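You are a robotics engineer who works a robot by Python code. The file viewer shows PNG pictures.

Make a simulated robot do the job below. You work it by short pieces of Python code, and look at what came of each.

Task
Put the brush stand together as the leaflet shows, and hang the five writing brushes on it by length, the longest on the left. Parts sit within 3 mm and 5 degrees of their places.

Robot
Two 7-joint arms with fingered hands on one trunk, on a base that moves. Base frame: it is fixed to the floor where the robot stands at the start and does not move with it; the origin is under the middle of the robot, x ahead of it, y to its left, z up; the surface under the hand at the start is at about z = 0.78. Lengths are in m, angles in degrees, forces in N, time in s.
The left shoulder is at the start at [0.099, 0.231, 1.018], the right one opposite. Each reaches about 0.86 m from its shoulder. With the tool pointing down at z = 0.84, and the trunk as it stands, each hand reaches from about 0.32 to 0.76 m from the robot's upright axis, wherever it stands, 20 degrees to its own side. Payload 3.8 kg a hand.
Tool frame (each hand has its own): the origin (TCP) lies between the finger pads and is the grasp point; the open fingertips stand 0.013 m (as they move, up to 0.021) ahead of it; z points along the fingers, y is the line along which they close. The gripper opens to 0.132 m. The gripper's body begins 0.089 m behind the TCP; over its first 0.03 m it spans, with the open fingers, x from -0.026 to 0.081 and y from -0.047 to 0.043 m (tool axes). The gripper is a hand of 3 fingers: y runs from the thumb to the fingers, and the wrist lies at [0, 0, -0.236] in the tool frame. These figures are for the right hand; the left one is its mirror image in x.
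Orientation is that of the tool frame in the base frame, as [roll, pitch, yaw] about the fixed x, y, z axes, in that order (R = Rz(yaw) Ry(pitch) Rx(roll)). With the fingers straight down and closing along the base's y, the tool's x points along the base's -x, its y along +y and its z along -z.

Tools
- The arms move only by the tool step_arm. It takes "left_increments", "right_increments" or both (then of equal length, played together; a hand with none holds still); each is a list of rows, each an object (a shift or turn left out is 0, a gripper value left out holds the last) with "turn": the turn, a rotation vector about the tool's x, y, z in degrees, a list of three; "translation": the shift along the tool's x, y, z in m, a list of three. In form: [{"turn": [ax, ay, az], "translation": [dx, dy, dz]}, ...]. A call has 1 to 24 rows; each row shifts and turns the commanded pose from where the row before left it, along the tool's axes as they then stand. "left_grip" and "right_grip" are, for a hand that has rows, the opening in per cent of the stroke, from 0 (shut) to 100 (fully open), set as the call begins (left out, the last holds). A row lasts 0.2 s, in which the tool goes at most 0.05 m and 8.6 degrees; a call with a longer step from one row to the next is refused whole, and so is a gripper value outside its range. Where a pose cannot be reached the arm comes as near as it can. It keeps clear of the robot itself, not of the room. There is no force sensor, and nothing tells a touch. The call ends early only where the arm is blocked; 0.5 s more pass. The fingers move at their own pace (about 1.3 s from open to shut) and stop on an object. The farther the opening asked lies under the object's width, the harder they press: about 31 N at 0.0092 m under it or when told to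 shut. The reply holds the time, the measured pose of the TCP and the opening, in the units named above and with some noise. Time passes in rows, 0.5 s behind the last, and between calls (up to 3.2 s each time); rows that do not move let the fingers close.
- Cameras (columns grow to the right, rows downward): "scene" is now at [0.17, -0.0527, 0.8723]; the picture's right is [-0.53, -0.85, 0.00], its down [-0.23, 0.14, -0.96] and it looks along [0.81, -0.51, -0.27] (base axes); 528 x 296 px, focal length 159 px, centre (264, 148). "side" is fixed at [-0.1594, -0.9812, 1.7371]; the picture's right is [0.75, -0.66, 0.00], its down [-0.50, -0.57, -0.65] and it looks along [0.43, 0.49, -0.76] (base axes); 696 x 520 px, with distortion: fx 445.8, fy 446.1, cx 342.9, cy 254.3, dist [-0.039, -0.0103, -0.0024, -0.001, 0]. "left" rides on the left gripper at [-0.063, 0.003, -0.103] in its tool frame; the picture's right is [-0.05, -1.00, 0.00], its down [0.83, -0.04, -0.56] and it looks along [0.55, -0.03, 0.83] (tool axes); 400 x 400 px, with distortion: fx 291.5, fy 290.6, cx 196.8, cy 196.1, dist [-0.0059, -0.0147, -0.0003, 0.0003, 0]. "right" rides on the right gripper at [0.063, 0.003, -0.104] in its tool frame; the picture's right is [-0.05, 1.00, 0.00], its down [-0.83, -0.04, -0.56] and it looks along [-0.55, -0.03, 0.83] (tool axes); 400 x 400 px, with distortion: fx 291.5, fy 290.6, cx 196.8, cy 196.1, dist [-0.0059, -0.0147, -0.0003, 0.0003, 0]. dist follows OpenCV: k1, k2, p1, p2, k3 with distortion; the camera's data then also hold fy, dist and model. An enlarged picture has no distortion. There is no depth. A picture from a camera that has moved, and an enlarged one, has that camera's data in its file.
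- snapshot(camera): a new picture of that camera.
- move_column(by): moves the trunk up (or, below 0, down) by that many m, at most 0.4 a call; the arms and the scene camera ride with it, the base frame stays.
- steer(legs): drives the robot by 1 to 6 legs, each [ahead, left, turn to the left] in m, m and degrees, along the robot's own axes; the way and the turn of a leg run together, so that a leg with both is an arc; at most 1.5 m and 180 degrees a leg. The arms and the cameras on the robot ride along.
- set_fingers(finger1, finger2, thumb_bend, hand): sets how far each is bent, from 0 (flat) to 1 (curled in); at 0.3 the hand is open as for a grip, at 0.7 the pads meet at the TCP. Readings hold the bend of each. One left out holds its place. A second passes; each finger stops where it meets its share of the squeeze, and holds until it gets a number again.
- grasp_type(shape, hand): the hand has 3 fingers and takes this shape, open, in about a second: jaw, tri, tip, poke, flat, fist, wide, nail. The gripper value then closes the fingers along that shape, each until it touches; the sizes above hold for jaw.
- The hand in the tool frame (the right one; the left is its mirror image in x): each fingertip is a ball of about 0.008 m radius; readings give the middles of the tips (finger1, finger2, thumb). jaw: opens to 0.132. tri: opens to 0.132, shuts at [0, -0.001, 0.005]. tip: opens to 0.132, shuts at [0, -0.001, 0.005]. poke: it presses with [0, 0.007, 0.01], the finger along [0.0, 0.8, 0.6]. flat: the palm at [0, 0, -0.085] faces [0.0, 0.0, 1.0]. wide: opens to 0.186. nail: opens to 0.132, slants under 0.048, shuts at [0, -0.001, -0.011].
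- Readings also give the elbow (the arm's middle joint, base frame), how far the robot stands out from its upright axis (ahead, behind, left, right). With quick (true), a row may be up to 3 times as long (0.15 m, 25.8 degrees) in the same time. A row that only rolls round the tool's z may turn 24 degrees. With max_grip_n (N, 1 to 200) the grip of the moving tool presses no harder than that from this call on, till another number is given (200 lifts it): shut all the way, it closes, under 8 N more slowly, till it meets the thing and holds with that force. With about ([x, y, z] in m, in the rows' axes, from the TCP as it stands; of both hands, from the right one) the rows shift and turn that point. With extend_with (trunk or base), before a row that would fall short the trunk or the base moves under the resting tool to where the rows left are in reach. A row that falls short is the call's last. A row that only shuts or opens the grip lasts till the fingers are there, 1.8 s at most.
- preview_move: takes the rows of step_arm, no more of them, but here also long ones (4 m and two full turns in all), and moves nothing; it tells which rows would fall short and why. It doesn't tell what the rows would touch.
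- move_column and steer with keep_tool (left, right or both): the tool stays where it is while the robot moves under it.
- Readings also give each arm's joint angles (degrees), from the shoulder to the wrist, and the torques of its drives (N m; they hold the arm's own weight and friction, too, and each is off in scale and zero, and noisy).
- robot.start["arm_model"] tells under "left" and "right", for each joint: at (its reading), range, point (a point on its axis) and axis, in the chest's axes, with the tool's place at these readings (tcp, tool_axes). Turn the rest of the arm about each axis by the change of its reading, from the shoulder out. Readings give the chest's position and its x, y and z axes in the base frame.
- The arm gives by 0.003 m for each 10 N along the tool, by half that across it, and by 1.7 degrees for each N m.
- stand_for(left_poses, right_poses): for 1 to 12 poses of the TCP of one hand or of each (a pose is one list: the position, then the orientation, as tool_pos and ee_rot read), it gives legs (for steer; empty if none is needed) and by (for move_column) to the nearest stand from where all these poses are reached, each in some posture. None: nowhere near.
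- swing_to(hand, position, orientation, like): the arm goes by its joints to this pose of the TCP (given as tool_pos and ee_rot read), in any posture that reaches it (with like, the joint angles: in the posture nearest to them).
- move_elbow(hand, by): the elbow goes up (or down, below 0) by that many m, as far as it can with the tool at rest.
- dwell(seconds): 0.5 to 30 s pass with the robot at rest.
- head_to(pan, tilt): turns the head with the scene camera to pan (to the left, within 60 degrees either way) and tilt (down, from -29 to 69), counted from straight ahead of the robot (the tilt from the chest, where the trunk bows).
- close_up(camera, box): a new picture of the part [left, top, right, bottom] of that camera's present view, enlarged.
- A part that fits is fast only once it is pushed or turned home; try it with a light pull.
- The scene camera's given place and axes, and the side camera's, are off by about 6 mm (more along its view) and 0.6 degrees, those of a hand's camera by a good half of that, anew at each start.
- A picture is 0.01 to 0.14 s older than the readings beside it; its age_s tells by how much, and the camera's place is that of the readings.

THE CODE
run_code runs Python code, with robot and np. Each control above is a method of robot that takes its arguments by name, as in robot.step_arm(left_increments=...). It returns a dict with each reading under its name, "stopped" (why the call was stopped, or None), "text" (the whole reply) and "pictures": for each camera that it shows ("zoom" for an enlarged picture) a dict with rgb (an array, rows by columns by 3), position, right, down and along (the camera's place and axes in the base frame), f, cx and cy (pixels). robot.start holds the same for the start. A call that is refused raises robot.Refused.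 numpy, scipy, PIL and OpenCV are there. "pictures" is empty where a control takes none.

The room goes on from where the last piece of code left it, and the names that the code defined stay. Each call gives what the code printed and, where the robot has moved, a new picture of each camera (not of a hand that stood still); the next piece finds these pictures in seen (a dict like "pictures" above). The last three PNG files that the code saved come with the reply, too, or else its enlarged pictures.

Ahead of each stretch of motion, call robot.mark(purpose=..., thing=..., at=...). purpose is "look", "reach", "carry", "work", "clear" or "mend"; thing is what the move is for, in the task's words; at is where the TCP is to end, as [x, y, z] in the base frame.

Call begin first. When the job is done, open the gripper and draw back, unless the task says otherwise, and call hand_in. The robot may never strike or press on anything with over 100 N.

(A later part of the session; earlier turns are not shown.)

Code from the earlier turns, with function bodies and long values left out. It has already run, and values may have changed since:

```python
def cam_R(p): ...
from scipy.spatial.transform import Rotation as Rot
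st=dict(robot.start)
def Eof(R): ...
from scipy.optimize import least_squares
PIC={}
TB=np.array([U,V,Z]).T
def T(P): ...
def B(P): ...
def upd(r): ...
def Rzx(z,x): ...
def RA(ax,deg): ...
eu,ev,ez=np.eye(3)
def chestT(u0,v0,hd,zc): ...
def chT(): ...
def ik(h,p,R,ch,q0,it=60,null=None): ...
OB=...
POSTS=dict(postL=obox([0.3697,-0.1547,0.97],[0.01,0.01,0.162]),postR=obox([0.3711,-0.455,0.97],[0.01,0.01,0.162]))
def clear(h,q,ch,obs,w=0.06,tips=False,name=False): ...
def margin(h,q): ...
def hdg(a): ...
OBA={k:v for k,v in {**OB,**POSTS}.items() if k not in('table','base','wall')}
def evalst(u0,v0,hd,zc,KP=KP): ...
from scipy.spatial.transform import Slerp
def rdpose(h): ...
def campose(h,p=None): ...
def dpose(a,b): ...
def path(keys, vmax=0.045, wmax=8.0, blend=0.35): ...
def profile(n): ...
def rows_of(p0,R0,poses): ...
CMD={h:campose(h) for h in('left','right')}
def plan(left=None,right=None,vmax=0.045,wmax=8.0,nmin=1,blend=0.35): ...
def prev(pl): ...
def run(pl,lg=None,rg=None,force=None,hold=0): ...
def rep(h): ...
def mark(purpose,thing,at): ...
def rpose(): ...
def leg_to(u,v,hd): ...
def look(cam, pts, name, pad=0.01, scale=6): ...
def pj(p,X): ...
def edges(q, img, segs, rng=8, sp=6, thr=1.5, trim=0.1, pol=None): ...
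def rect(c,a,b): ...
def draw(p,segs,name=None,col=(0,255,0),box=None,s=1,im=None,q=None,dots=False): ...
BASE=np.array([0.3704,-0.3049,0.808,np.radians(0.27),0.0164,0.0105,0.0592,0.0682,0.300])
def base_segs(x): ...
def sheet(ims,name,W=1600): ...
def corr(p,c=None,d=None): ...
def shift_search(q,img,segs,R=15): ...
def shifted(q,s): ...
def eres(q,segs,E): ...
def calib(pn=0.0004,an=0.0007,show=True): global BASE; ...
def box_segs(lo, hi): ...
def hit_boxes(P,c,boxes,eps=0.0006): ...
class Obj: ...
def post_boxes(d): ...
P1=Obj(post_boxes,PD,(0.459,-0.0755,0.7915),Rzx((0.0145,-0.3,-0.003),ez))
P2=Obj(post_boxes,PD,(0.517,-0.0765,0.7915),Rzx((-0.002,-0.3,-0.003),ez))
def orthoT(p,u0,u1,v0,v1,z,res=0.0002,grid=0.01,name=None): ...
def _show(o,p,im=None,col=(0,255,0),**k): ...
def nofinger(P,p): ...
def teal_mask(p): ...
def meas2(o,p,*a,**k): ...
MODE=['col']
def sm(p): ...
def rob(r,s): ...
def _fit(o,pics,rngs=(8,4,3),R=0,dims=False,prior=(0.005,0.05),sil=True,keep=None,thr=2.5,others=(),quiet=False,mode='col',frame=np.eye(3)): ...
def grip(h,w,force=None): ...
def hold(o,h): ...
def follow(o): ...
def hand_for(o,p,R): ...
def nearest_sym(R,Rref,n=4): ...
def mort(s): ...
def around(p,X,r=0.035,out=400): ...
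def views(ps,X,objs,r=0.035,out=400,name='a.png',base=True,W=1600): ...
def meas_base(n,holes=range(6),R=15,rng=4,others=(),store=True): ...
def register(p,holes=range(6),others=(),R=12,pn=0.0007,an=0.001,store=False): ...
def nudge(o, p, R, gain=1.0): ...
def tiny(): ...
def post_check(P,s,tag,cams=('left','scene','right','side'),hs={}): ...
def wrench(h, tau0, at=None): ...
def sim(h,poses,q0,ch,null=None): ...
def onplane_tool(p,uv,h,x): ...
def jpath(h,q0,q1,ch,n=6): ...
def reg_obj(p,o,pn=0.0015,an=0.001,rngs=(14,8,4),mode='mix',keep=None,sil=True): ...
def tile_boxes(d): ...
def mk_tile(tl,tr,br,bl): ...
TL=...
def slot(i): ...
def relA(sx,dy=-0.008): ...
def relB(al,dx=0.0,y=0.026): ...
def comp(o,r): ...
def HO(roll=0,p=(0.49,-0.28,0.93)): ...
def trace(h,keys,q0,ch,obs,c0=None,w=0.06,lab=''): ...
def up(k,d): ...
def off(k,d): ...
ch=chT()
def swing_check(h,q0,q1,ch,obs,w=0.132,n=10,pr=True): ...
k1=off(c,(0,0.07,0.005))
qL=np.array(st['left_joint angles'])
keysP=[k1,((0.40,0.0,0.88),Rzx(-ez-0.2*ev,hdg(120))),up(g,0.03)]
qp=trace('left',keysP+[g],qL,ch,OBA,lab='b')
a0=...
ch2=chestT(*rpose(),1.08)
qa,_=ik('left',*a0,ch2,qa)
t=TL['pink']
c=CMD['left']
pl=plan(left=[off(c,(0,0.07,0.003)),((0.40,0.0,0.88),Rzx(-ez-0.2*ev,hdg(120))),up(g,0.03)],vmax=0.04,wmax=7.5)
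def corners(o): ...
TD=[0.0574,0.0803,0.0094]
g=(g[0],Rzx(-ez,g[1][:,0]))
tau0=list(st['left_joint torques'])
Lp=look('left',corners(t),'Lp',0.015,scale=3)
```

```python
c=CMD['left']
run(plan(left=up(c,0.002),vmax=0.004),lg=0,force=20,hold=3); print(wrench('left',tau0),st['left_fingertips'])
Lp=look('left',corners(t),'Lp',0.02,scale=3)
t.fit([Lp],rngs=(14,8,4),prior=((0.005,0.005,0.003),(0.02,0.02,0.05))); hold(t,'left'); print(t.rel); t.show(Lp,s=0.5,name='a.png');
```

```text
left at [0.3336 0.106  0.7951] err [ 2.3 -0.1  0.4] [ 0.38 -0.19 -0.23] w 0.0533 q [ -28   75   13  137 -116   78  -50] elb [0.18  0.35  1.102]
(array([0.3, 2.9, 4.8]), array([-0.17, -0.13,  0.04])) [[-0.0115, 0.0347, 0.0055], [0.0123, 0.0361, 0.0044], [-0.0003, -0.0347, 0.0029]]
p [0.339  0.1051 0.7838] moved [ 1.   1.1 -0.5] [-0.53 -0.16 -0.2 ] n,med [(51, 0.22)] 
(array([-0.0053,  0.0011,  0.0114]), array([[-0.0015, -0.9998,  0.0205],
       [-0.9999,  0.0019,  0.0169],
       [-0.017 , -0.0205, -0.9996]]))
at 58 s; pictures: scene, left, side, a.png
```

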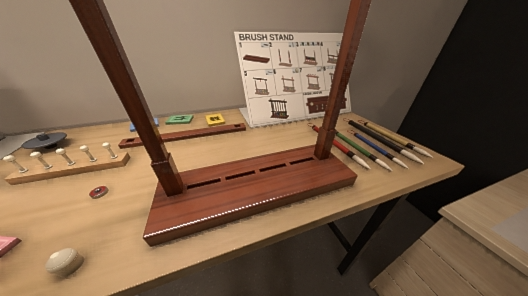

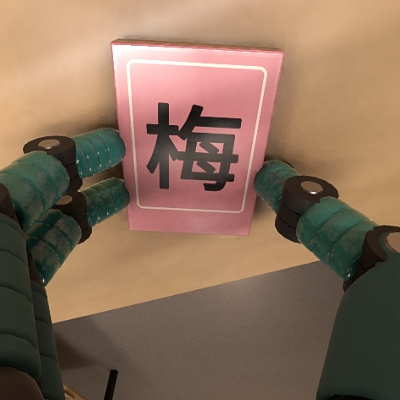

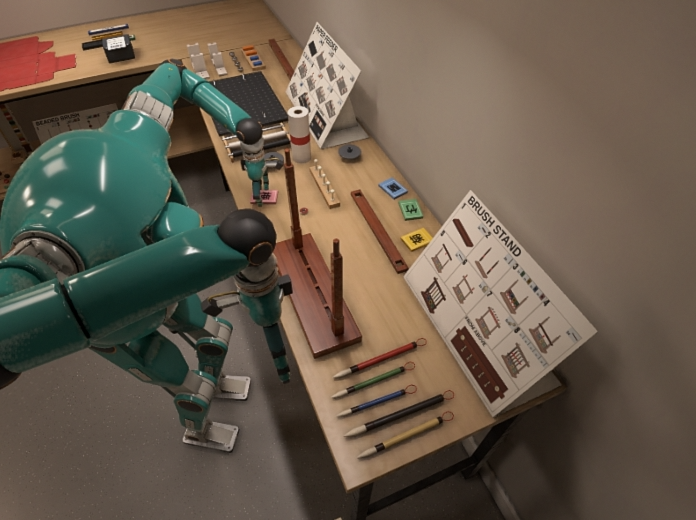

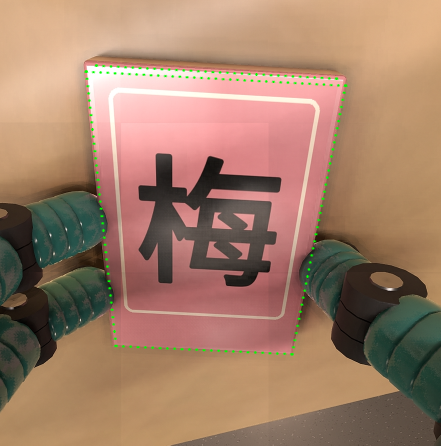

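```python
mark('carry','the pink tile',(0.48,-0.28,0.95))
c=CMD['left']; run(plan(left=up(c,0.025),vmax=0.01),hold=1); print(st['left_fingertips'])
follow(t); Lp=look('left',corners(t),'Lp',0.02,scale=3); Sp=look('side',corners(t),'Sp',0.03)
t.p+=(0,0,0.001); t.fit([Lp],rngs=(20,10,4),prior=((0.005,0.005,0.003),(0.05,0.05,0.05))); hold(t,'left'); print(t.rel)
sheet([t.show(Lp,s=0.5),t.show(Sp)],'a.png')
```

```text
left at [0.3328 0.1057 0.8195] err [ 1.4 -0.4 -0.2] [ 0.06 -0.02 -0.2 ] w 0.0533 q [ -31   75   20  139 -112   80  -50] elb [0.176 0.354 1.117]
[[-0.0115, 0.0347, 0.0055], [0.0121, 0.0351, 0.0048], [-0.0003, -0.0347, 0.0029]]
p [0.3383 0.1049 0.8088] moved [ 0.2  0.1 -0.3] [-0.57 -0.45  0.07] n,med [(54, 0.2)] 
(array([-0.0054,  0.0014,  0.0107]), array([[-0.0025, -0.9995,  0.0317],
       [-0.9997,  0.0032,  0.023 ],
       [-0.0231, -0.0316, -0.9992]]))
at 59 s; pictures: scene, left, side, a.png
```

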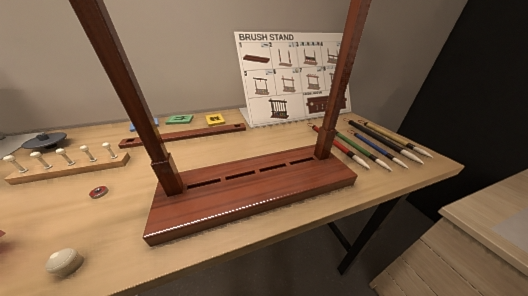

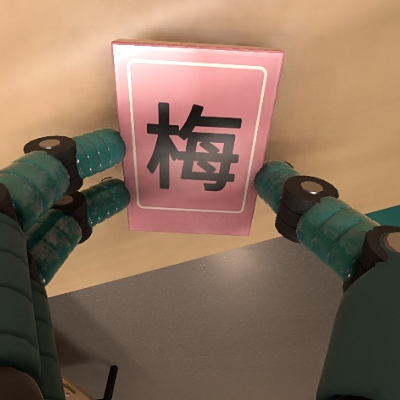

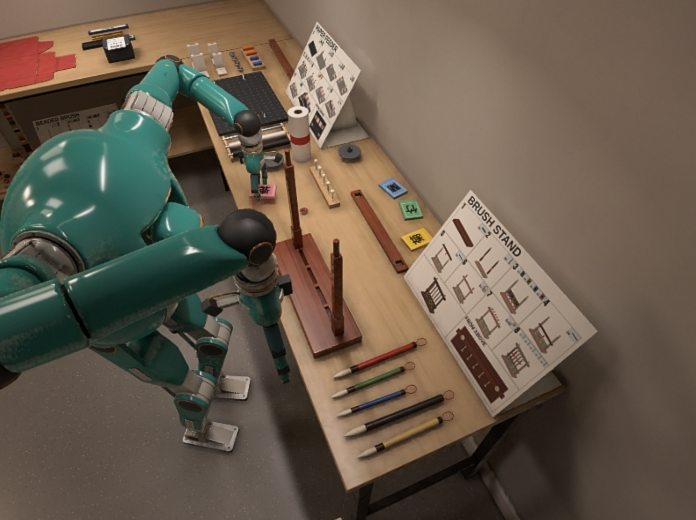

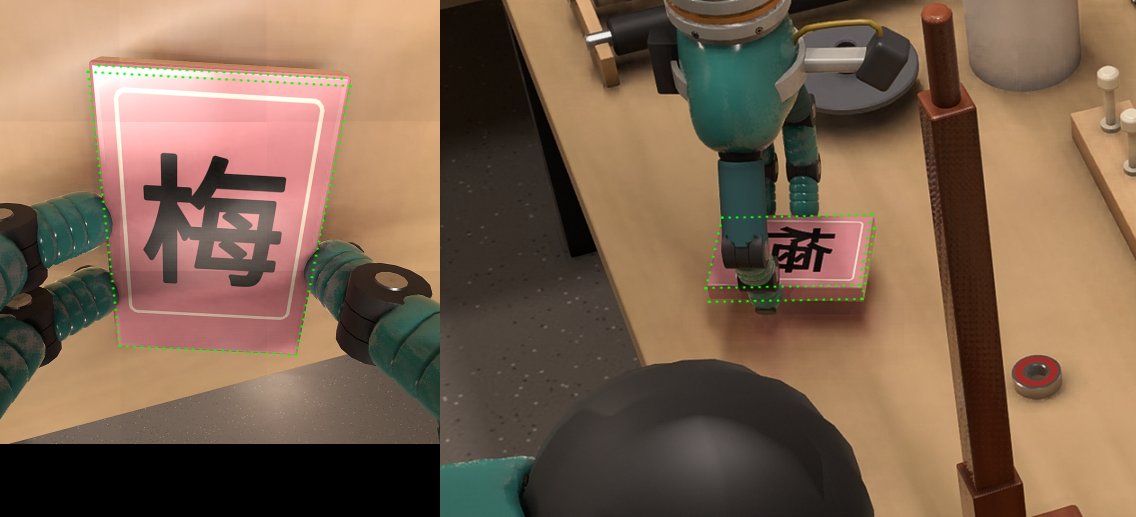

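```python
def swing(h,k,like):
    r=upd(robot.swing_to(hand=h,position=[float(x) for x in B(k[0])],orientation=[float(x) for x in Eof(TB@k[1])],like=[float(x) for x in like])); CMD[h]=(np.array(k[0],float),k[1]); rep(h); return r
ch=chT(); qR=np.array(st['right_joint angles']); kS=(np.array((0.23,-0.48,1.05)),Rzx(-ez,hdg(190)))
q1,e=ik('right',*kS,ch,[120,70,-90,110,-85,85,130]); print(q1.round(),e)
print(swing_check('right',qR,q1,ch,{**OB,**POSTS},pr=False))
HP=HO(10,(0.48,-0.28,0.95)); b=comp(HP,relB(25))
q=trace('right',[((0.33,-0.32,1.06),b[1]),(b[0]-0.05*b[1][:,2],b[1]),b],q1,ch,OBA,c0=kS,w=0.035,lab='ho')
s=slot(0); k=comp((s[0]+(0,0,0.029),s[1]),relB(25)); q=trace('right',[((0.40,-0.29,0.97),RA(ez,-30)@k[1]),up(k,0.03),k],q,ch,OBA,c0=b,w=0.02,lab='ins')
a=hand_for(t,*HP); q=trace('left',[((0.46,-0.02,0.92),RA(eu,-35)@Rzx(-ez,hdg(115))),off(a,(0,0.08,0)),a],st['left_joint angles'],ch,OBA,lab='A')
```

```text
[118.  69. -86. 119. -68.  84. 124.] 1.5065290280017006e-06
0.09397278476493127
ho right 11 rows q [118  17 -89  69 -82  69 138] elb [ 0.19 -0.47  1.25] min clear 64 postR @3 end 89 margin 18 jump 11 err 0.0
ins right 14 rows q [ 97  21 -83  85 -78  59  49] elb [ 0.18 -0.53  1.14] min clear 32 postR @9 end 43 margin 36 jump 8 err 0.0
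A left 17 rows q [  19   33    0  104  -73   50 -146] elb [0.25 0.15 0.89] min clear 36 postL @13 end 48 margin 5 jump 8 err 0.0
at 59 s; pictures: none, as the robot has not moved
```

```python
mark('reach','the pink tile',b[0])
swing('right',kS,q1)
def back(k,d): return (k[0]-d*k[1][:,2],k[1])
q=trace('right',[((0.33,-0.32,1.06),b[1]),back(b,0.045),b],st['right_joint angles'],chT(),OBA,w=0.035,lab='ho')
pl=plan(left=[((0.46,-0.02,0.92),RA(eu,-35)@Rzx(-ez,hdg(115))),off(a,(0,0.08,0)),a],right=[((0.33,-0.32,1.06),b[1]),back(b,0.045)],vmax=0.04,wmax=7.5)
if np.abs(np.array(st['right_joint angles'])-q1).max()<25 and prev(pl):
    mark('carry','the pink tile',a[0]); run(pl,rg=0.034,hold=2)
```

```text
right at [ 0.228  -0.4799  1.05  ] err [-2.   0.1 -0. ] [-0.07 -0.1  -0.3 ] w 0.132 q [118  69 -84 119 -68  85 125] elb [-0.001 -0.67   1.302]
ho right 10 rows q [118  17 -88  69 -83  70 138] elb [ 0.2  -0.47  1.25] min clear 66 postR @3 end 87 margin 17 jump 12 err 0.0
18 rows: every row is in reach
left at [ 0.4772 -0.2713  0.9427] err [-0.4 -2.1 -2.6] [ 0.24 -0.18 -0.14] w 0.0526 q [  19   32    0  103  -74   51 -147] elb [0.244 0.148 0.892]
right at [ 0.4708 -0.2806  1.0232] err [-0.8 -0.6 -0.7] [0.05 0.14 0.21] w 0.0332 q [120  19 -86  71 -81  74 138] elb [ 0.187 -0.479  1.271]
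at 70 s; pictures: scene, right, left, side
```

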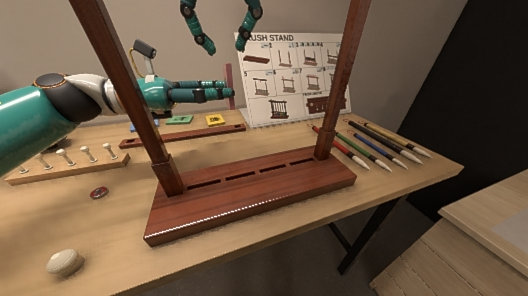

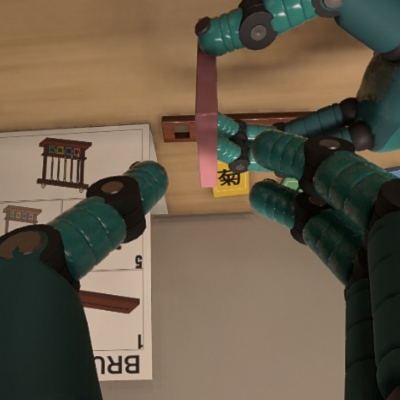

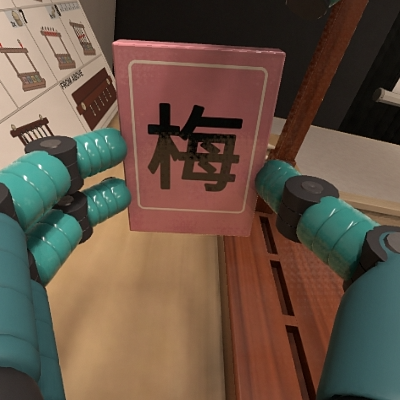

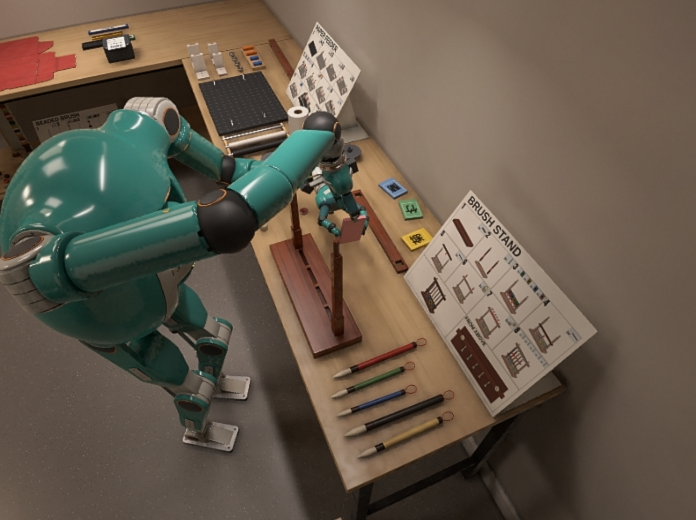

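```python
def true_hand(h,p):
    # hand pose that goes with a registered picture of its camera
    c=campose(h); q0=corr(p,None,np.zeros(6)); q1=corr(p); dR=TB.T@cam_R(q1)@cam_R(q0).T@TB
    return T(q1['position'])+dR@(c[0]-T(q0['position'])),dR@c[1]
def fit_view(o,ps,r=0.06,out=380,name='a.png',X=None,base=False): views(ps,o.p if X is None else X,[o],r=r,out=out,name=name,base=base)
def ho_check(t):
    follow(t); ps=[look(c,corners(t),c[:2]+'h',0.015,scale=3 if c in('left','right') else 6) for c in('left','right','scene','side')]
    t.fit([ps[0],ps[2],ps[3]],rngs=(16,8,4),prior=(0.004,0.03),sil=False); hold(t,'left')
    reg_obj(ps[1],t,rngs=(20,10,4),mode='col',pn=0.003); fit_view(t,ps); return ps
ps=ho_check(t); hb=true_hand('right',ps[1]); print('tile in right hand',hb[1].T@(t.p-hb[0]),(hb[1].T@t.R).round(3),st['right_fingertips'])
```

```text
p [ 0.4798 -0.2806  0.9494] moved [0.2 1.5 2. ] [ 1.42 -0.27 -0.26] n,med [(67, 0.39), (40, 1.28), (43, 2.68)] 
cam shift [ 1.4275 -2.7716 -2.092 ] [-0. -0. -0.] 52 0.8860850632874921
tile in right hand [0.0111 0.0027 0.0712] [[ 0.911 -0.413 -0.017]
 [ 0.006 -0.029  1.   ]
 [-0.413 -0.91  -0.024]] [[0.012, 0.0251, 0.0052], [-0.0123, 0.0251, 0.0043], [-0.0002, -0.0258, 0.0046]]
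at 70 s; pictures: a.png
```

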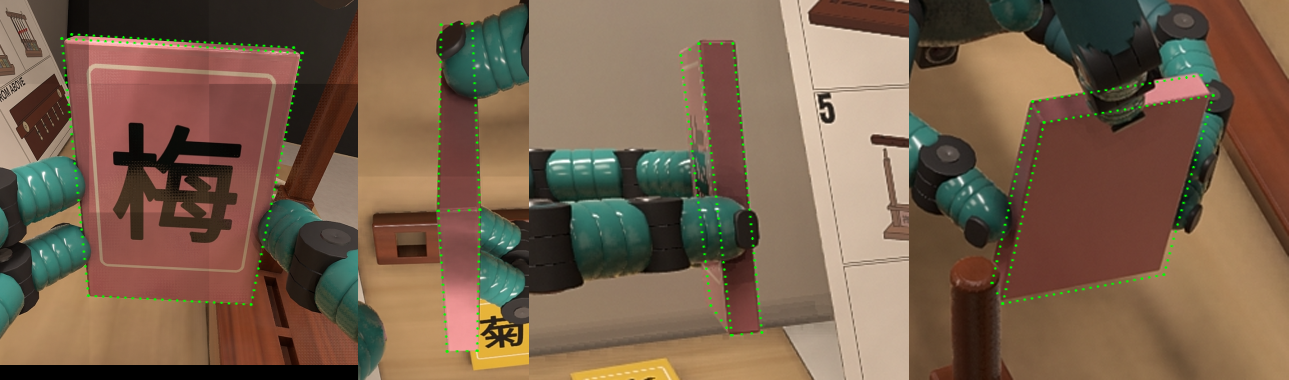

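```python
def goto_true(h,tr,k):
    dR=k[1]@tr[1].T; c=CMD[h]; return c[0]+k[0]-tr[0],dR@c[1]
k=goto_true('right',hb,comp((t.p,t.R),relB(25,y=0.025)))
mark('reach','the pink tile',k[0]); tauL=list(st['left_joint torques'])
run(plan(right=[back(k,0.028),k],vmax=0.02),hold=1)
grip('right',0,force=25); print(wrench('left',tauL),st['left_gripper_width'])
follow(t); pr=look('right',corners(t),'rih',0.02,scale=3); ps=[pr,look('scene',corners(t),'sch',0.03)]; fit_view(t,ps,r=0.07)
```

```text
right at [ 0.4804 -0.2801  0.9793] err [-1.5 -1.9 -2.4] [-0.1   0.32  0.23] w 0.0332 q [117  18 -88  70 -84  69 139] elb [ 0.192 -0.48   1.245]
right at [ 0.4805 -0.2802  0.9793] err [-1.4 -2.1 -2.4] [-0.1   0.27  0.26] w 0.0066 q [116  18 -88  70 -84  69 139] elb [ 0.192 -0.48   1.245]
   tips [[0.0122, 0.0102, 0.0047], [-0.0122, 0.0099, 0.0049], [-0.0002, -0.011, 0.0031]]
(array([-0.4, -0.6,  1.5]), array([0.23, 0.07, 0.11])) 0.0525
at 73 s; pictures: scene, right, side, a.png
```

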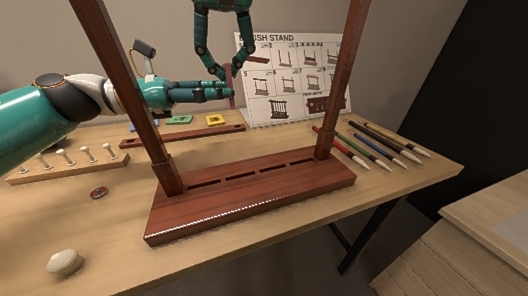

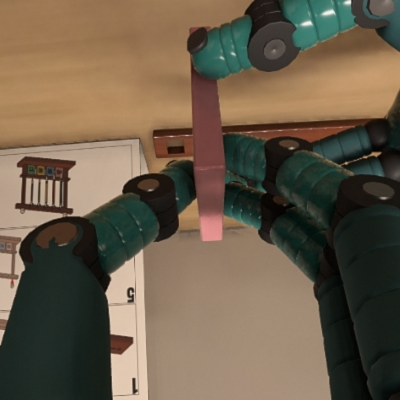

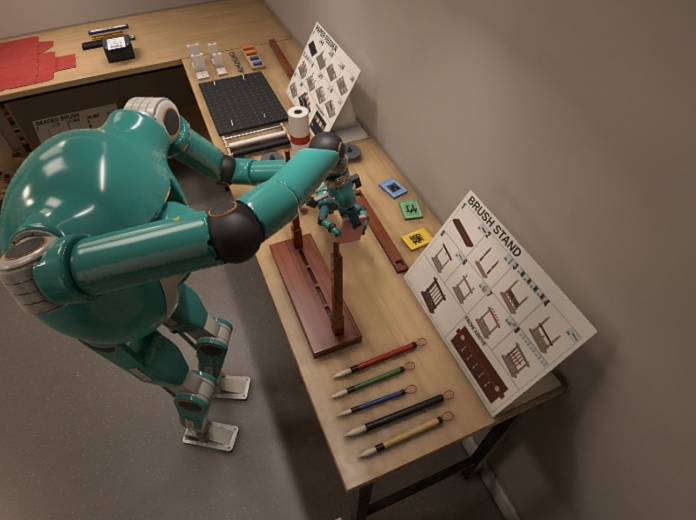

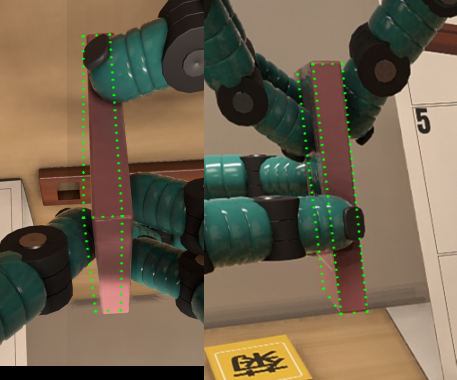

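```python
def join(pa,pb,delay=0):
    # pb starts `delay` rows later; both padded to one length
    out={h:list(v) for h,v in pa.items()}
    for h,v in pb.items(): out[h]=[CMD[h]]*delay+list(v)
    n=max(len(v) for v in out.values())
    return {h:v+[v[-1]]*(n-len(v)) for h,v in out.items()}
mark('clear','the pink tile',CMD['left'][0]+(0,0.1,0))
grip('left',0.076)
pr=look('right',corners(t),'rih',0.02,scale=3)
t.p+=(0,0.002,0); t.fit([pr],rngs=(16,8,4),prior=(0.003,0.01),sil=False); hold(t,'right'); print(t.rel)
s=slot(0); ZS=TD[1]/2
k=hand_for(t,s[0]+(0,0,ZS+0.014),s[1]); kv=hand_for(t,(0.40,-0.275,0.93),RA(ez,-25)@s[1])
trace('right',[kv,up(k,0.01),k],st['right_joint angles'],chT(),OBA,w=0.02)
pl=join(plan(left=off(CMD['left'],(0.01,0.11,0.01))),plan(right=[kv,up(k,0.012),k],vmax=0.035,wmax=7.5),2)
if prev(pl): mark('carry','the pink tile',k[0]); run(pl,hold=2)
tiny()
```

```text
left at [ 0.4771 -0.2712  0.943 ] err [-0.4 -2.  -2.3] [ 0.23 -0.18 -0.15] w 0.0748 q [  19   32    0  103  -74   51 -147] elb [0.244 0.148 0.892]
   tips [[-0.0124, 0.0447, 0.0049], [0.0121, 0.0459, 0.0055], [-0.0006, -0.0471, 0.004]]
p [ 0.4782 -0.2781  0.9521] moved [-1.4  0.3  2.3] [-0.73 -0.02  0.28] n,med [(67, 0.79)] 
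(array([0.0094, 0.0012, 0.0257]), array([[ 0.9076, -0.4198,  0.0062],
       [-0.0017,  0.0111,  0.9999],
       [-0.4198, -0.9076,  0.0094]]))
 right 14 rows q [ 98  21 -81  84 -77  62  50] elb [ 0.18 -0.53  1.15] min clear 28 postR @10 end 41 margin 34 jump 8 err 0.0
16 rows: every row is in reach
left at [ 0.4865 -0.1593  0.9545] err [-1.1 -0.1 -0.7] [-0.12 -0.09 -0.04] w 0.0748 q [  10   38   13  103  -62   61 -152] elb [0.22  0.206 0.908]
right at [ 0.371  -0.2047  0.8869] err [-0.  -0.6 -2.4] [ 0.01  0.17 -0.14] w 0.0065 q [ 97  21 -80  84 -78  63  50] elb [ 0.181 -0.526  1.145]
at 77 s; pictures: scene, right, left, side, z.png
```

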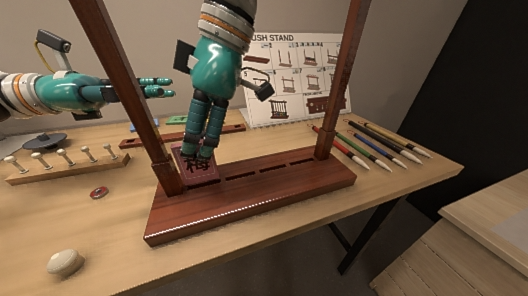

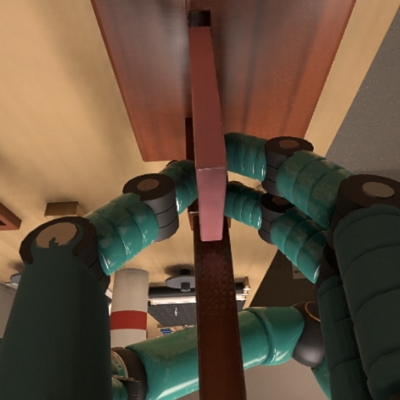

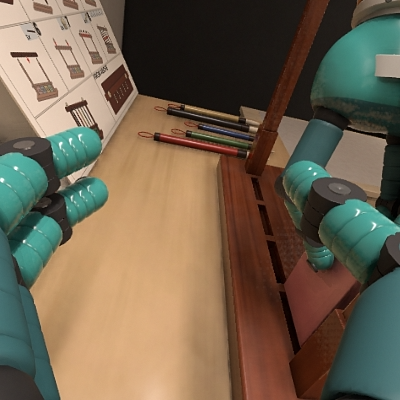

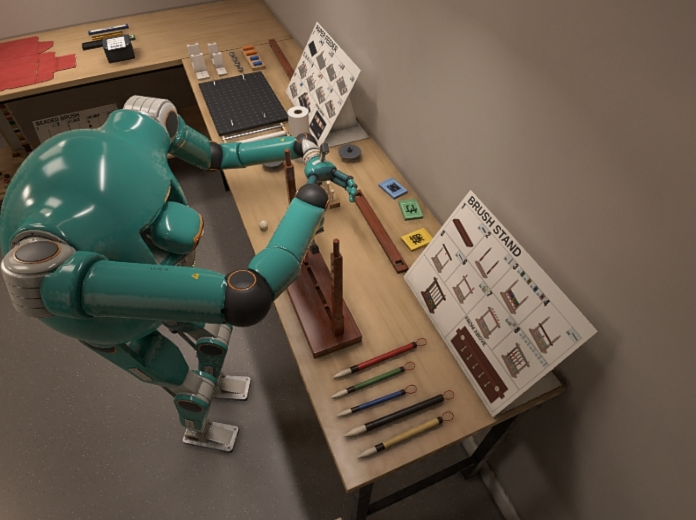

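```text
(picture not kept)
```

```python
for P,s_ in((P1,1),(P2,-1)): m_,Rb=mort(s_); P.p=m_-(0,0,0.019); P.R=Rb.copy(); P.h=None
STAT=[P1,P2]
def pname(p): return [k for k,v in PIC.items() if v is p][-1]
def joint(o,ps,holes,rngs=(10,5,3),prior=(0.004,0.02),statics=(),sil=False,keep=None,mode='mix',pn=None,quiet=False):
    p0,R0=o.p.copy(),o.R.copy(); SB=base_segs(BASE); d0=[p.get('d',np.zeros(6)).copy() for p in ps]
    for rg in rngs:
        Eb=[meas_base(pname(p),hs,0,min(rg,7),[o]+STAT,False) if len(hs) else np.zeros((0,6)) for p,hs in zip(ps,holes)]
        MODE[0]=mode; Eo=[o.meas(p,rg,0,sil,keep,2.5,STAT) for p in ps]
        Es=[[(s_.segs(),s_.meas(p,min(rg,7),0,True,(lambda P,p:P[:,2]>0.0205) if s_ in(P1,P2) else None,2.5,[o]+[x for x in STAT if x is not s_])) for s_ in statics] for p in ps]
        sg=[(pn or {}).get(p['cam'],{'side':(0.0005,0.0002),'scene':(0.0007,0.001)}.get(p['cam'],(0.0015,0.0015))) for p in ps]; sc=max(1,rg/4)
        def f(x):
            S=o.segs(x); r=[(o.p+x[:3]-p0)/prior[0],(Rot.from_rotvec(x[3:6])*Rot.from_matrix(o.R@R0.T)).as_rotvec()/prior[1]]
            for i,p in enumerate(ps):
                d=x[6+6*i:12+6*i]; q=corr(p,None,d); r+=[rob(eres(q,S,Eo[i]),sc)/3,rob(eres(q,SB,Eb[i]),sc)/3,(d-d0[i])[:3]/sg[i][0],(d-d0[i])[3:]/sg[i][1]]
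                r+=[rob(eres(q,S_,E_),sc)/5 for S_,E_ in Es[i]]
            return np.concatenate(r)
        x=least_squares(f,np.r_[np.zeros(6),np.concatenate([p.get('d',np.zeros(6)) for p in ps])],x_scale=0.001).x
        o.p=o.p+x[:3]; o.R=Rot.from_rotvec(x[3:6]).as_matrix()@o.R
        for i,p in enumerate(ps): p['d']=x[6+6*i:12+6*i]
    md=lambda q,S,E:'%d/%.1f'%(len(E),np.median(np.abs(eres(q,S,E))) if len(E) else 0)
    if not quiet:
        print('moved',*dpose((o.p,o.R),(p0,R0)))
        for i,p in enumerate(ps): print('  ',p['cam'],'obj',md(corr(p),o.segs(),Eo[i]),'base',md(corr(p),SB,Eb[i]),'shift',(T(corr(p)['position']-corr(p,None,np.zeros(6))['position'])*1000).round(1))
DL={}
def tile_check(t,i,cams=('scene','right','left'),rngs=(12,6,3)):
    follow(t); s=slot(i); pts=list(corners(t))+[s[0]+(0,0.035,0),s[0]+(0,-0.10,0)]
    ps=[look(c,pts+([slot(3)[0]] if c=='scene' else []),c[:2]+'t',0.012,scale=6 if c in('scene','side') else 4) for c in cams]
    for p in ps:
        if p['cam'] in DL: p['d']=DL[p['cam']].copy()
    joint(t,ps,[list(range(2+i,6))]*len(ps),rngs=rngs,keep=lambda P,p:P[:,1]<0.02)
    for p in ps: DL[p['cam']]=p['d'].copy()
    hold(t,'right'); bot=t.p-t.R[:,1]*ZS; print('bottom-slot',*dpose((bot,t.R),s))
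    views(ps,s[0]+(0,0,0.012),[t],r=0.045,out=520); return ps
DL['scene']=PIC['sc9']['d'].copy()
ps=tile_check(t,0)
```

```text
moved [ 0.5  1.5 -2. ] [0.42 0.18 0.03]
   scene obj 50/0.8 base 115/0.8 shift [-0.6  0.5  0.3]
   right obj 31/0.6 base 14/0.5 shift [ 0.3  0.9 -0.4]
   left obj 33/0.7 base 96/0.3 shift [-1.6  0.9  0.5]
bottom-slot [0.2 1.1 9.6] [ 0.42  0.35 -0.12]
at 77 s; pictures: a.png
```

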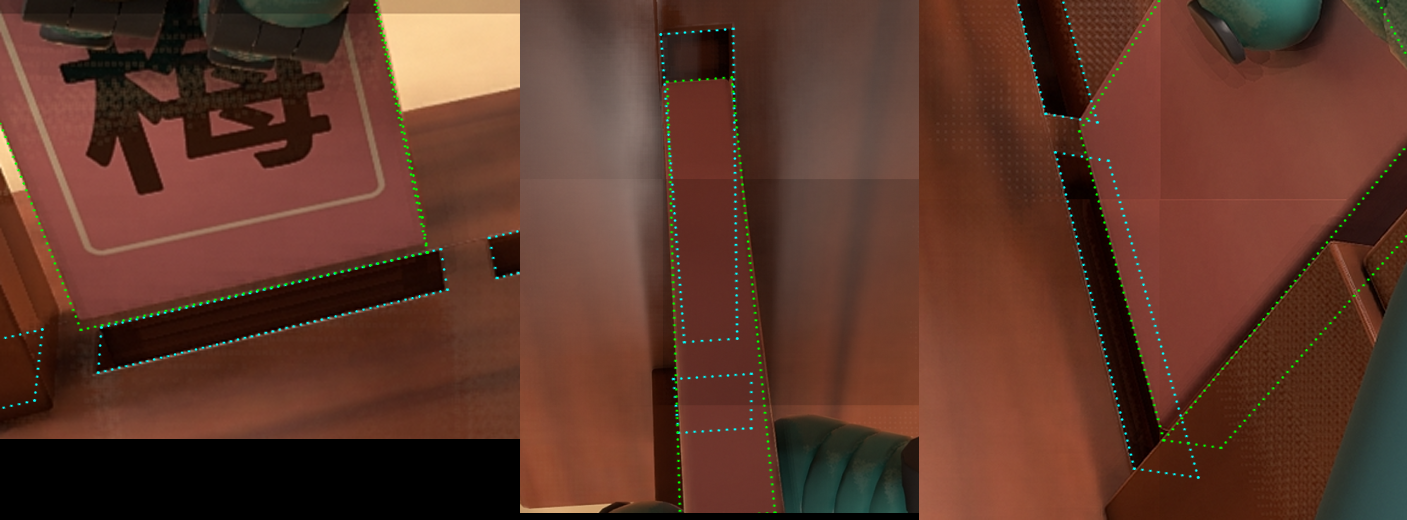

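```python
run(plan(right=nudge(t,s[0]+(0,0,ZS+0.003),s[1]),vmax=0.006),hold=2)
ps=tile_check(t,0,rngs=(6,3))
```

```text
right at [ 0.37   -0.2055  0.8824] err [-0.4 -0.9 -0.4] [ 0.23  0.15 -0.29] w 0.0065 q [ 97  21 -81  85 -79  62  50] elb [ 0.178 -0.529  1.143]
moved [ 0.4 -0.2 -0.2] [ 0.11 -0.71  0.87]
   scene obj 49/0.4 base 109/0.7 shift [-0.8  0.6  0.4]
   right obj 28/0.5 base 11/0.4 shift [ 1.5  0.8 -0.8]
   left obj 32/1.1 base 74/0.3 shift [-1.9  0.4  0.1]
bottom-slot [ 0.5 -0.1  4.9] [ 0.33 -0.74  0.72]
at 78 s; pictures: scene, right, side, a.png
```

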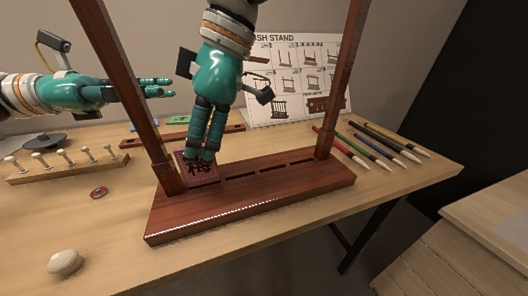

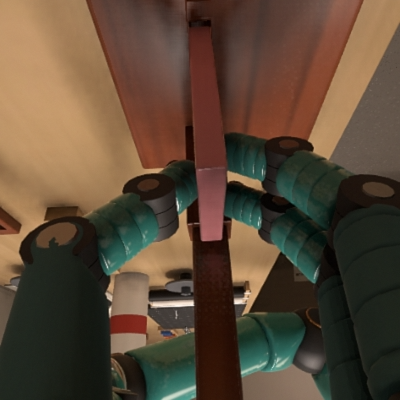

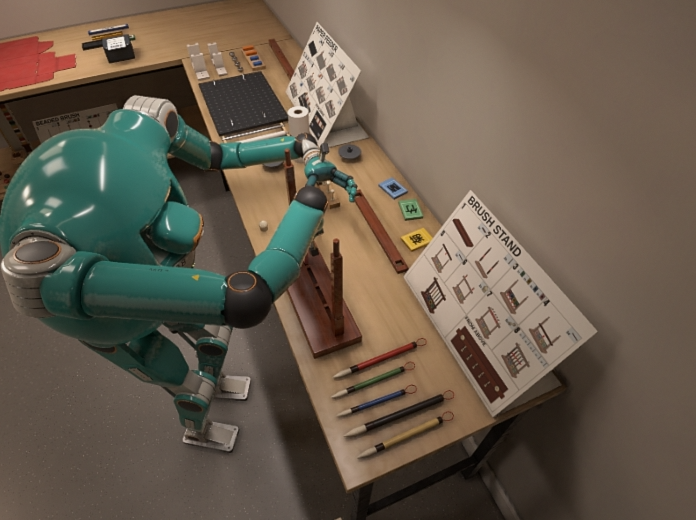

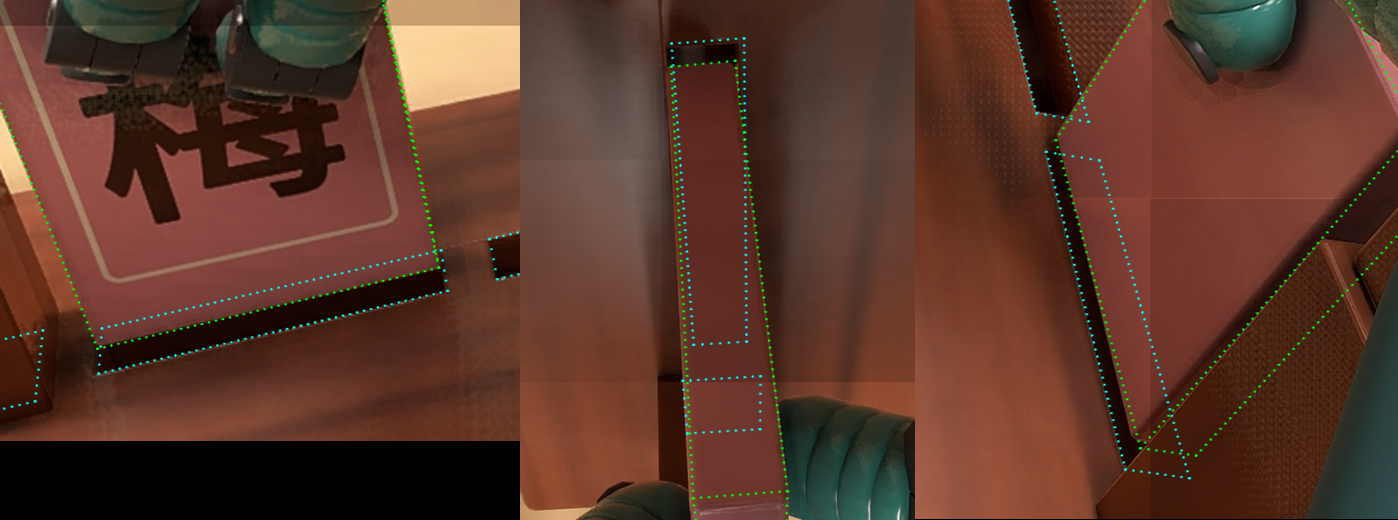

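```python
tau0=list(st['right_joint torques'])
Rh=Slerp([0,1],Rot.from_matrix([t.R,s[1]]))(0.6).as_matrix()
k=nudge(t,s[0]+Rh[:,1]*ZS+(0,0,0.003),Rh)
mark('work','the pink tile, into its slot',k[0]-(0,0,0.015))
run(plan(right=[k,up(k,-0.009)],vmax=0.003)); F=wrench('right',tau0); print(F)
if F[0][2]<4:
    run(plan(right=up(k,-0.0155),vmax=0.003),hold=1); print(wrench('right',tau0))
ps=tile_check(t,0,rngs=(6,3),cams=('scene','left'))
```

```text
right at [ 0.3681 -0.2043  0.8714] err [-2.4 -0.1 -0.5] [ 0.05 -0.26  0.13] w 0.0066 q [ 96  20 -81  84 -79  62  50] elb [ 0.179 -0.524  1.138]
(array([ 0.3, -0.2,  1.1]), array([-0.04,  0.14,  0.07]))
right at [ 0.3693 -0.205   0.8674] err [-1.1 -0.7  2.1] [ 0.03 -0.27  0.14] w 0.0067 q [ 96  20 -82  84 -80  62  50] elb [ 0.179 -0.522  1.133]
(array([ 1.5, -0.6,  5.8]), array([-0.14,  0.34,  0.2 ]))
moved [ 0.1 -0.2  0.6] [ 0.19  0.16 -0.32]
   scene obj 42/1.1 base 93/0.8 shift [-0.6  0.4  0.4]
   left obj 23/0.3 base 53/0.1 shift [-1.8  1.   0.4]
bottom-slot [-0.2 -0.1 -9.5] [ 0.12 -0.55  0.41]
at 81 s; pictures: scene, right, side, a.png
```

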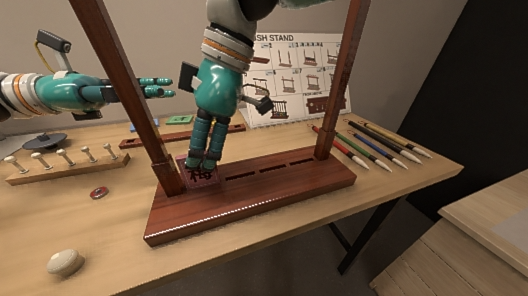

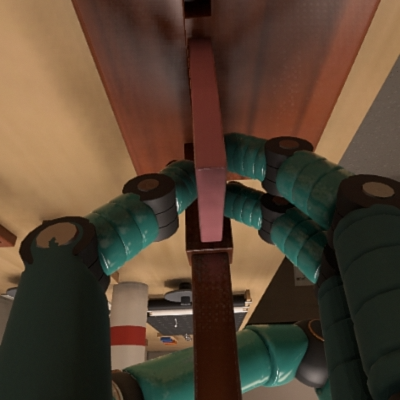

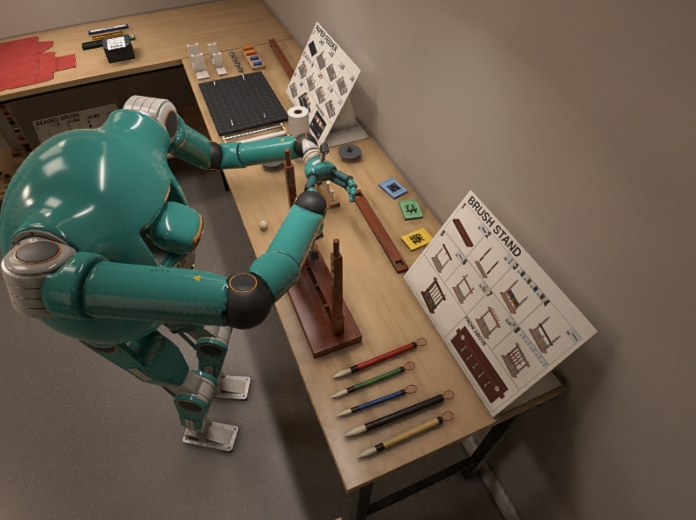

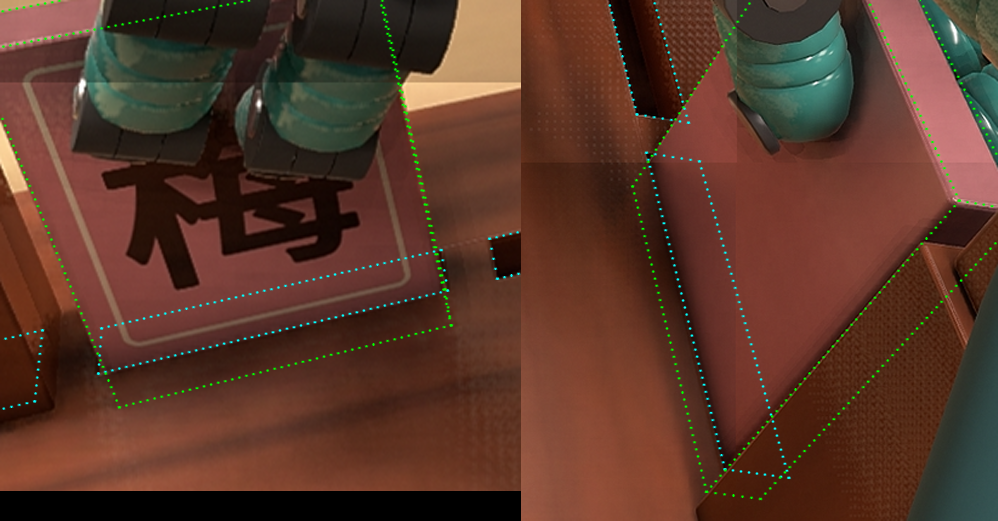

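```python
mark('clear','the pink tile',CMD['right'][0]+(0,-0.05,0.08))
c=CMD['right']; run(plan(right=up(c,0.002),vmax=0.004),rg=0.034,hold=2)
c=CMD['right']; run(plan(right=[back(c,0.04),((0.35,-0.285,1.0),RA(ez,-30)@Rzx(-ez+0.15*ev,-ev))],vmax=0.04))
t.h=None; STAT.append(t)
def relA(sx,dy=-0.008,ofs=0.0):
    R=Rzx(-ez,sx*ev); return np.array([0,dy,0.0103])-R[:,1]*ofs,R     # ofs: tile middle along the hand's y
GA=dict(blue=relA(-1,-0.006,0.02),yellow=relA(1,0.0,0.0),green=relA(1,-0.006,-0.022))
for k_ in GA: g_=comp((TL[k_].p,TL[k_].R),GA[k_]); print(k_,g_[0],g_[1][:,0].round(2),g_[1][:,1].round(2))
QS=dict(blue=[81,63,-43,42,-105,91,-145],yellow=[100,40,-71,29,-91,84,-44],green=[95,51,-68,30,-90,84,17])
def stance_eval(u0,v0,hd,zc):
    ch=chestT(u0,v0,hd,zc); s_=''
    for k_ in GA:
        g_=comp((TL[k_].p,TL[k_].R),GA[k_]); q,e=ik('left',*g_,ch,QS[k_]); s_+=' %s:%s'%(k_[0],'j4=%d c%d'%(q[3],1000*clear('left',q,ch,POSTS)) if e<1e-3 else '--')
    for i,al in((1,8),(2,-15),(3,-35)):
        s=slot(i); k=comp((s[0]+(0,0,0.03),s[1]),relB(al)); q,e=ik('right',*k,ch,[110,25,-90,85,-78,62,50]); s_+=' s%d:%d/%d'%(i,1000*clear('right',q,ch,POSTS,0.02),margin('right',q))
    print((u0,v0,hd,zc),s_)
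for s_ in [(-0.038,-0.161,-28.8,1.08),(-0.038,-0.161,-28.8,1.03),(0.0,-0.161,-28.8,1.08),(0.0,-0.13,-28.8,1.08),(0.02,-0.13,-28.8,1.12),(0.04,-0.12,-28.8,1.167),(0.07,-0.13,-28.8,1.167),(0.0,-0.13,-35,1.10)]: stance_eval(*s_)
```

```text
right at [ 0.3692 -0.205   0.8674] err [-1.2 -0.7 -0. ] [-0.07 -0.17  0.17] w 0.0322 q [ 96  20 -82  84 -80  62  50] elb [ 0.179 -0.522  1.133]
right at [ 0.3485 -0.2857  1.    ] err [-1.5 -0.7 -0. ] [0.02 0.08 0.08] w 0.0347 q [115  33 -82  98 -75  74  89] elb [ 0.154 -0.555  1.266]
blue [ 0.7186 -0.0119  0.7955] [-0.22  0.98 -0.  ] [ 0.98  0.22 -0.  ]
yellow [ 0.7047 -0.2429  0.7957] [-0.99 -0.1   0.  ] [-0.1   0.99 -0.  ]
green [ 0.725  -0.1135  0.7964] [-0.22 -0.98  0.  ] [-0.98  0.22 -0.  ]
(-0.038, -0.161, -28.8, 1.08)  b:j4=52 c166 y:j4=21 c18 g:j4=42 c117 s1:33/43 s2:49/31 s3:27/23
(-0.038, -0.161, -28.8, 1.03)  b:j4=60 c165 y:j4=41 c60 g:j4=53 c126 s1:28/37 s2:43/25 s3:27/17
(0.0, -0.161, -28.8, 1.08)  b:j4=68 c172 y:j4=50 c80 g:j4=61 c139 s1:22/40 s2:34/32 s3:27/23
(0.0, -0.13, -28.8, 1.08)  b:j4=68 c193 y:j4=42 c86 g:j4=58 c156 s1:28/38 s2:41/33 s3:27/24
(0.02, -0.13, -28.8, 1.12)  b:j4=68 c197 y:j4=40 c88 g:j4=58 c161 s1:26/36 s2:42/38 s3:27/28
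(0.04, -0.12, -28.8, 1.167)  b:j4=65 c208 y:j4=27 c72 g:j4=53 c168 s1:30/36 s2:49/37 s3:27/32
(0.07, -0.13, -28.8, 1.167)  b:j4=76 c197 y:j4=50 c113 g:j4=66 c172 s1:21/29 s2:40/31 s3:27/32
(0.0, -0.13, -35, 1.1)  b:j4=71 c183 y:j4=51 c91 g:j4=63 c151 s1:38/45 s2:50/35 s3:27/26
at 84 s; pictures: scene, right, side
```

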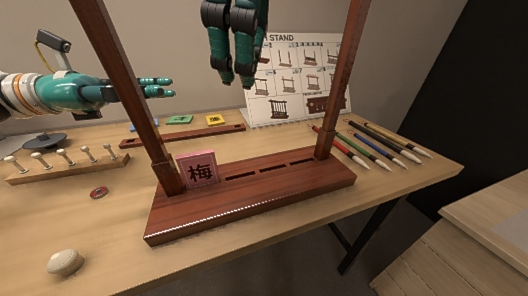

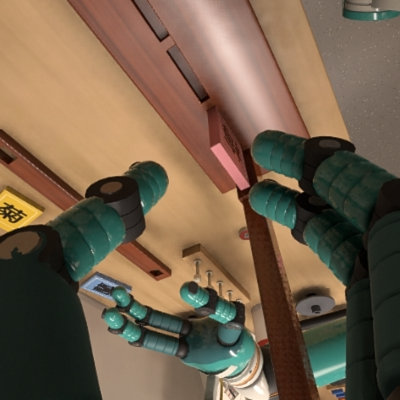

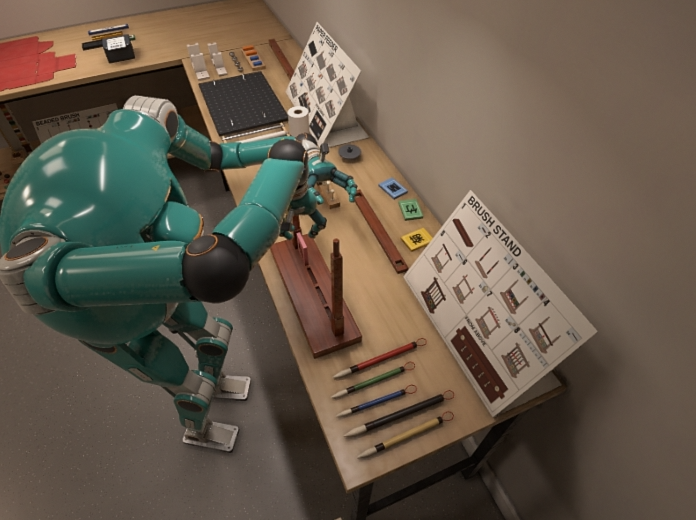

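```python
def col_sim(h,zc):
    q=np.array(st[h+'_joint angles']); z0=chT()[0][2]
    for z in np.linspace(z0,zc,8): q,e=ik(h,*CMD[h],chestT(*rpose(),z),q)
    return q
ZC=1.04; ch2=chestT(*rpose(),ZC); qa=col_sim('left',ZC); qb=col_sim('right',ZC); print(qa.round(),qb.round(),clear('left',qa,ch2,{**OBA,'t':OB['table']},name=True),clear('right',qb,ch2,OBA,name=True))
ca,cb=CMD['left'],CMD['right']
SEQ=dict(blue=(1,8,-8,0.505),yellow=(2,-15,-25,0.485),green=(3,-35,-45,0.505))
def toHO(g_,a): return [up(g_,0.05),((0.60,-0.13,0.93),Slerp([0,1],Rot.from_matrix([g_[1],a[1]]))(0.45).as_matrix()),off(a,(0,0.06,0)),a]
for k_,(i,al,roll,uu) in SEQ.items():
    g_=comp((TL[k_].p,TL[k_].R),GA[k_])
    mid=Slerp([0,1],Rot.from_matrix([ca[1],g_[1]]))(0.6).as_matrix()
    if k_=='yellow': keys=[((0.57,-0.13,0.92),Rzx(-ez-0.8*ev,hdg(150))),up(g_,0.05),g_]
    else: keys=[((0.61,-0.08,0.93),mid),up(g_,0.05),g_]
    qa=trace('left',keys,qa,ch2,OBA,c0=ca,w=0.07,lab=k_+' pick')
    HP=HO(roll,(uu,-0.28,0.95)); a=comp(HP,GA[k_]); b=comp(HP,relB(al))
    qa=trace('left',toHO(g_,a),qa,ch2,OBA,c0=g_,lab='   ho')
    ca=off(a,(0.0,0.10,0.0)); qa=trace('left',[ca],qa,ch2,OBA,c0=a,w=0.076,lab='   back')
    qb=trace('right',[back(b,0.045),b],qb,ch2,OBA,c0=cb,w=0.035,lab='   ho')
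    s=slot(i); k=comp((s[0]+(0,0,0.03),s[1]),relB(al))
    qb=trace('right',[((0.40,-0.29,0.97),RA(ez,-25)@k[1]),up(k,0.04),k],qb,ch2,OBA,c0=b,w=0.02,lab='   ins')
    cb=((0.35,-0.285,1.0),RA(ez,-30)@Rzx(-ez,-ev)); cb=(np.array(cb[0]),cb[1]); qb=trace('right',[back(k,0.04),cb],qb,ch2,OBA,c0=k,w=0.035,lab='   out')
```

```text
[  17.   52.   28.  121.  -57.   54. -132.] [138.  39. -71.  98. -66.  89.  93.] (np.float64(0.0034952457559425665), 't') (np.float64(0.08147020175212907), 'postR')
blue pick left 14 rows q [  82   73  -39   59 -102   96 -135] elb [0.45 0.12 1.  ] min clear 40 roll @3 end 70 margin 13 jump 14 err 0.1
   ho left 16 rows q [  32   57    3  120  -63   34 -148] elb [0.33 0.2  0.85] min clear 46 postL @13 end 58 margin 13 jump 11 err 0.1
   back left 3 rows q [  16   55   23  119  -51   49 -158] elb [0.27 0.25 0.84] min clear 41 postL @1 end 47 margin 14 jump 8 err 0.0
   ho right 10 rows q [143  23 -84  68 -76  81 138] elb [ 0.21 -0.48  1.19] min clear 56 postR @9 end 56 margin 23 jump 5 err 0.0
   ins right 14 rows q [126  32 -77  96 -76  81  63] elb [ 0.21 -0.56  1.11] min clear 27 postR @13 end 27 margin 27 jump 6 err 0.0
   out right 7 rows q [142  34 -75  91 -64  95  92] elb [ 0.19 -0.53  1.2 ] min clear 26 postR @0 end 69 margin 20 jump 7 err 0.1
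yellow pick left 20 rows q [-56 147  71  69 -68  60 -29] elb [0.43 0.06 1.12] min clear 50 postL @0 end 118 margin 0 jump 39 err 99.9
   ho left 17 rows q [-66 122  69 115  62  36 -91] elb [0.39 0.2  1.11] min clear 44 postL @14 end 57 margin 0 jump 16 err 72.6
   back left 3 rows q [-66 108  64 116  44  45 -78] elb [0.33 0.26 1.12] min clear 40 postL @1 end 44 margin 0 jump 6 err 0.0
   ho right 10 rows q [144  23 -86  69 -69  84 137] elb [ 0.21 -0.48  1.19] min clear 62 postR @9 end 62 margin 20 jump 5 err 0.0
   ins right 15 rows q [134  28 -87  95 -80  93  64] elb [ 0.21 -0.53  1.14] min clear 39 postR @14 end 39 margin 11 jump 7 err 0.0
   out right 7 rows q [143  34 -76  91 -63  94  92] elb [ 0.19 -0.53  1.2 ] min clear 43 postR @0 end 69 margin 18 jump 6 err 0.0
green pick left 14 rows q [-66 147  83  54 -71  73  26] elb [0.44 0.07 1.09] min clear 44 pegs @0 end 102 margin 0 jump 18 err 25.9
   ho left 16 rows q [ -66  125   65  112   63   40 -113] elb [0.39 0.19 1.11] min clear 54 pegs @14 end 55 margin 0 jump 25 err 23.0
   back left 3 rows q [ -66  111   60  112   46   48 -101] elb [0.34 0.25 1.11] min clear 39 pegs @2 end 39 margin 0 jump 6 err 0.0
   ho right 10 rows q [144  21 -87  65 -69  83 135] elb [ 0.21 -0.47  1.19] min clear 57 postR @9 end 57 margin 21 jump 5 err 0.0
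   ins right 16 rows q [ 144   24 -104   94  -80   94   63] elb [ 0.21 -0.49  1.18] min clear 17 postL @11 end 27 margin 0 jump 13 err 0.1
   out right 9 rows q [150  35 -86  91 -57  87  88] elb [ 0.17 -0.52  1.23] min clear 38 postR @0 end 69 margin 17 jump 4 err 0.0
at 84 s; pictures: none, as the robot has not moved
```

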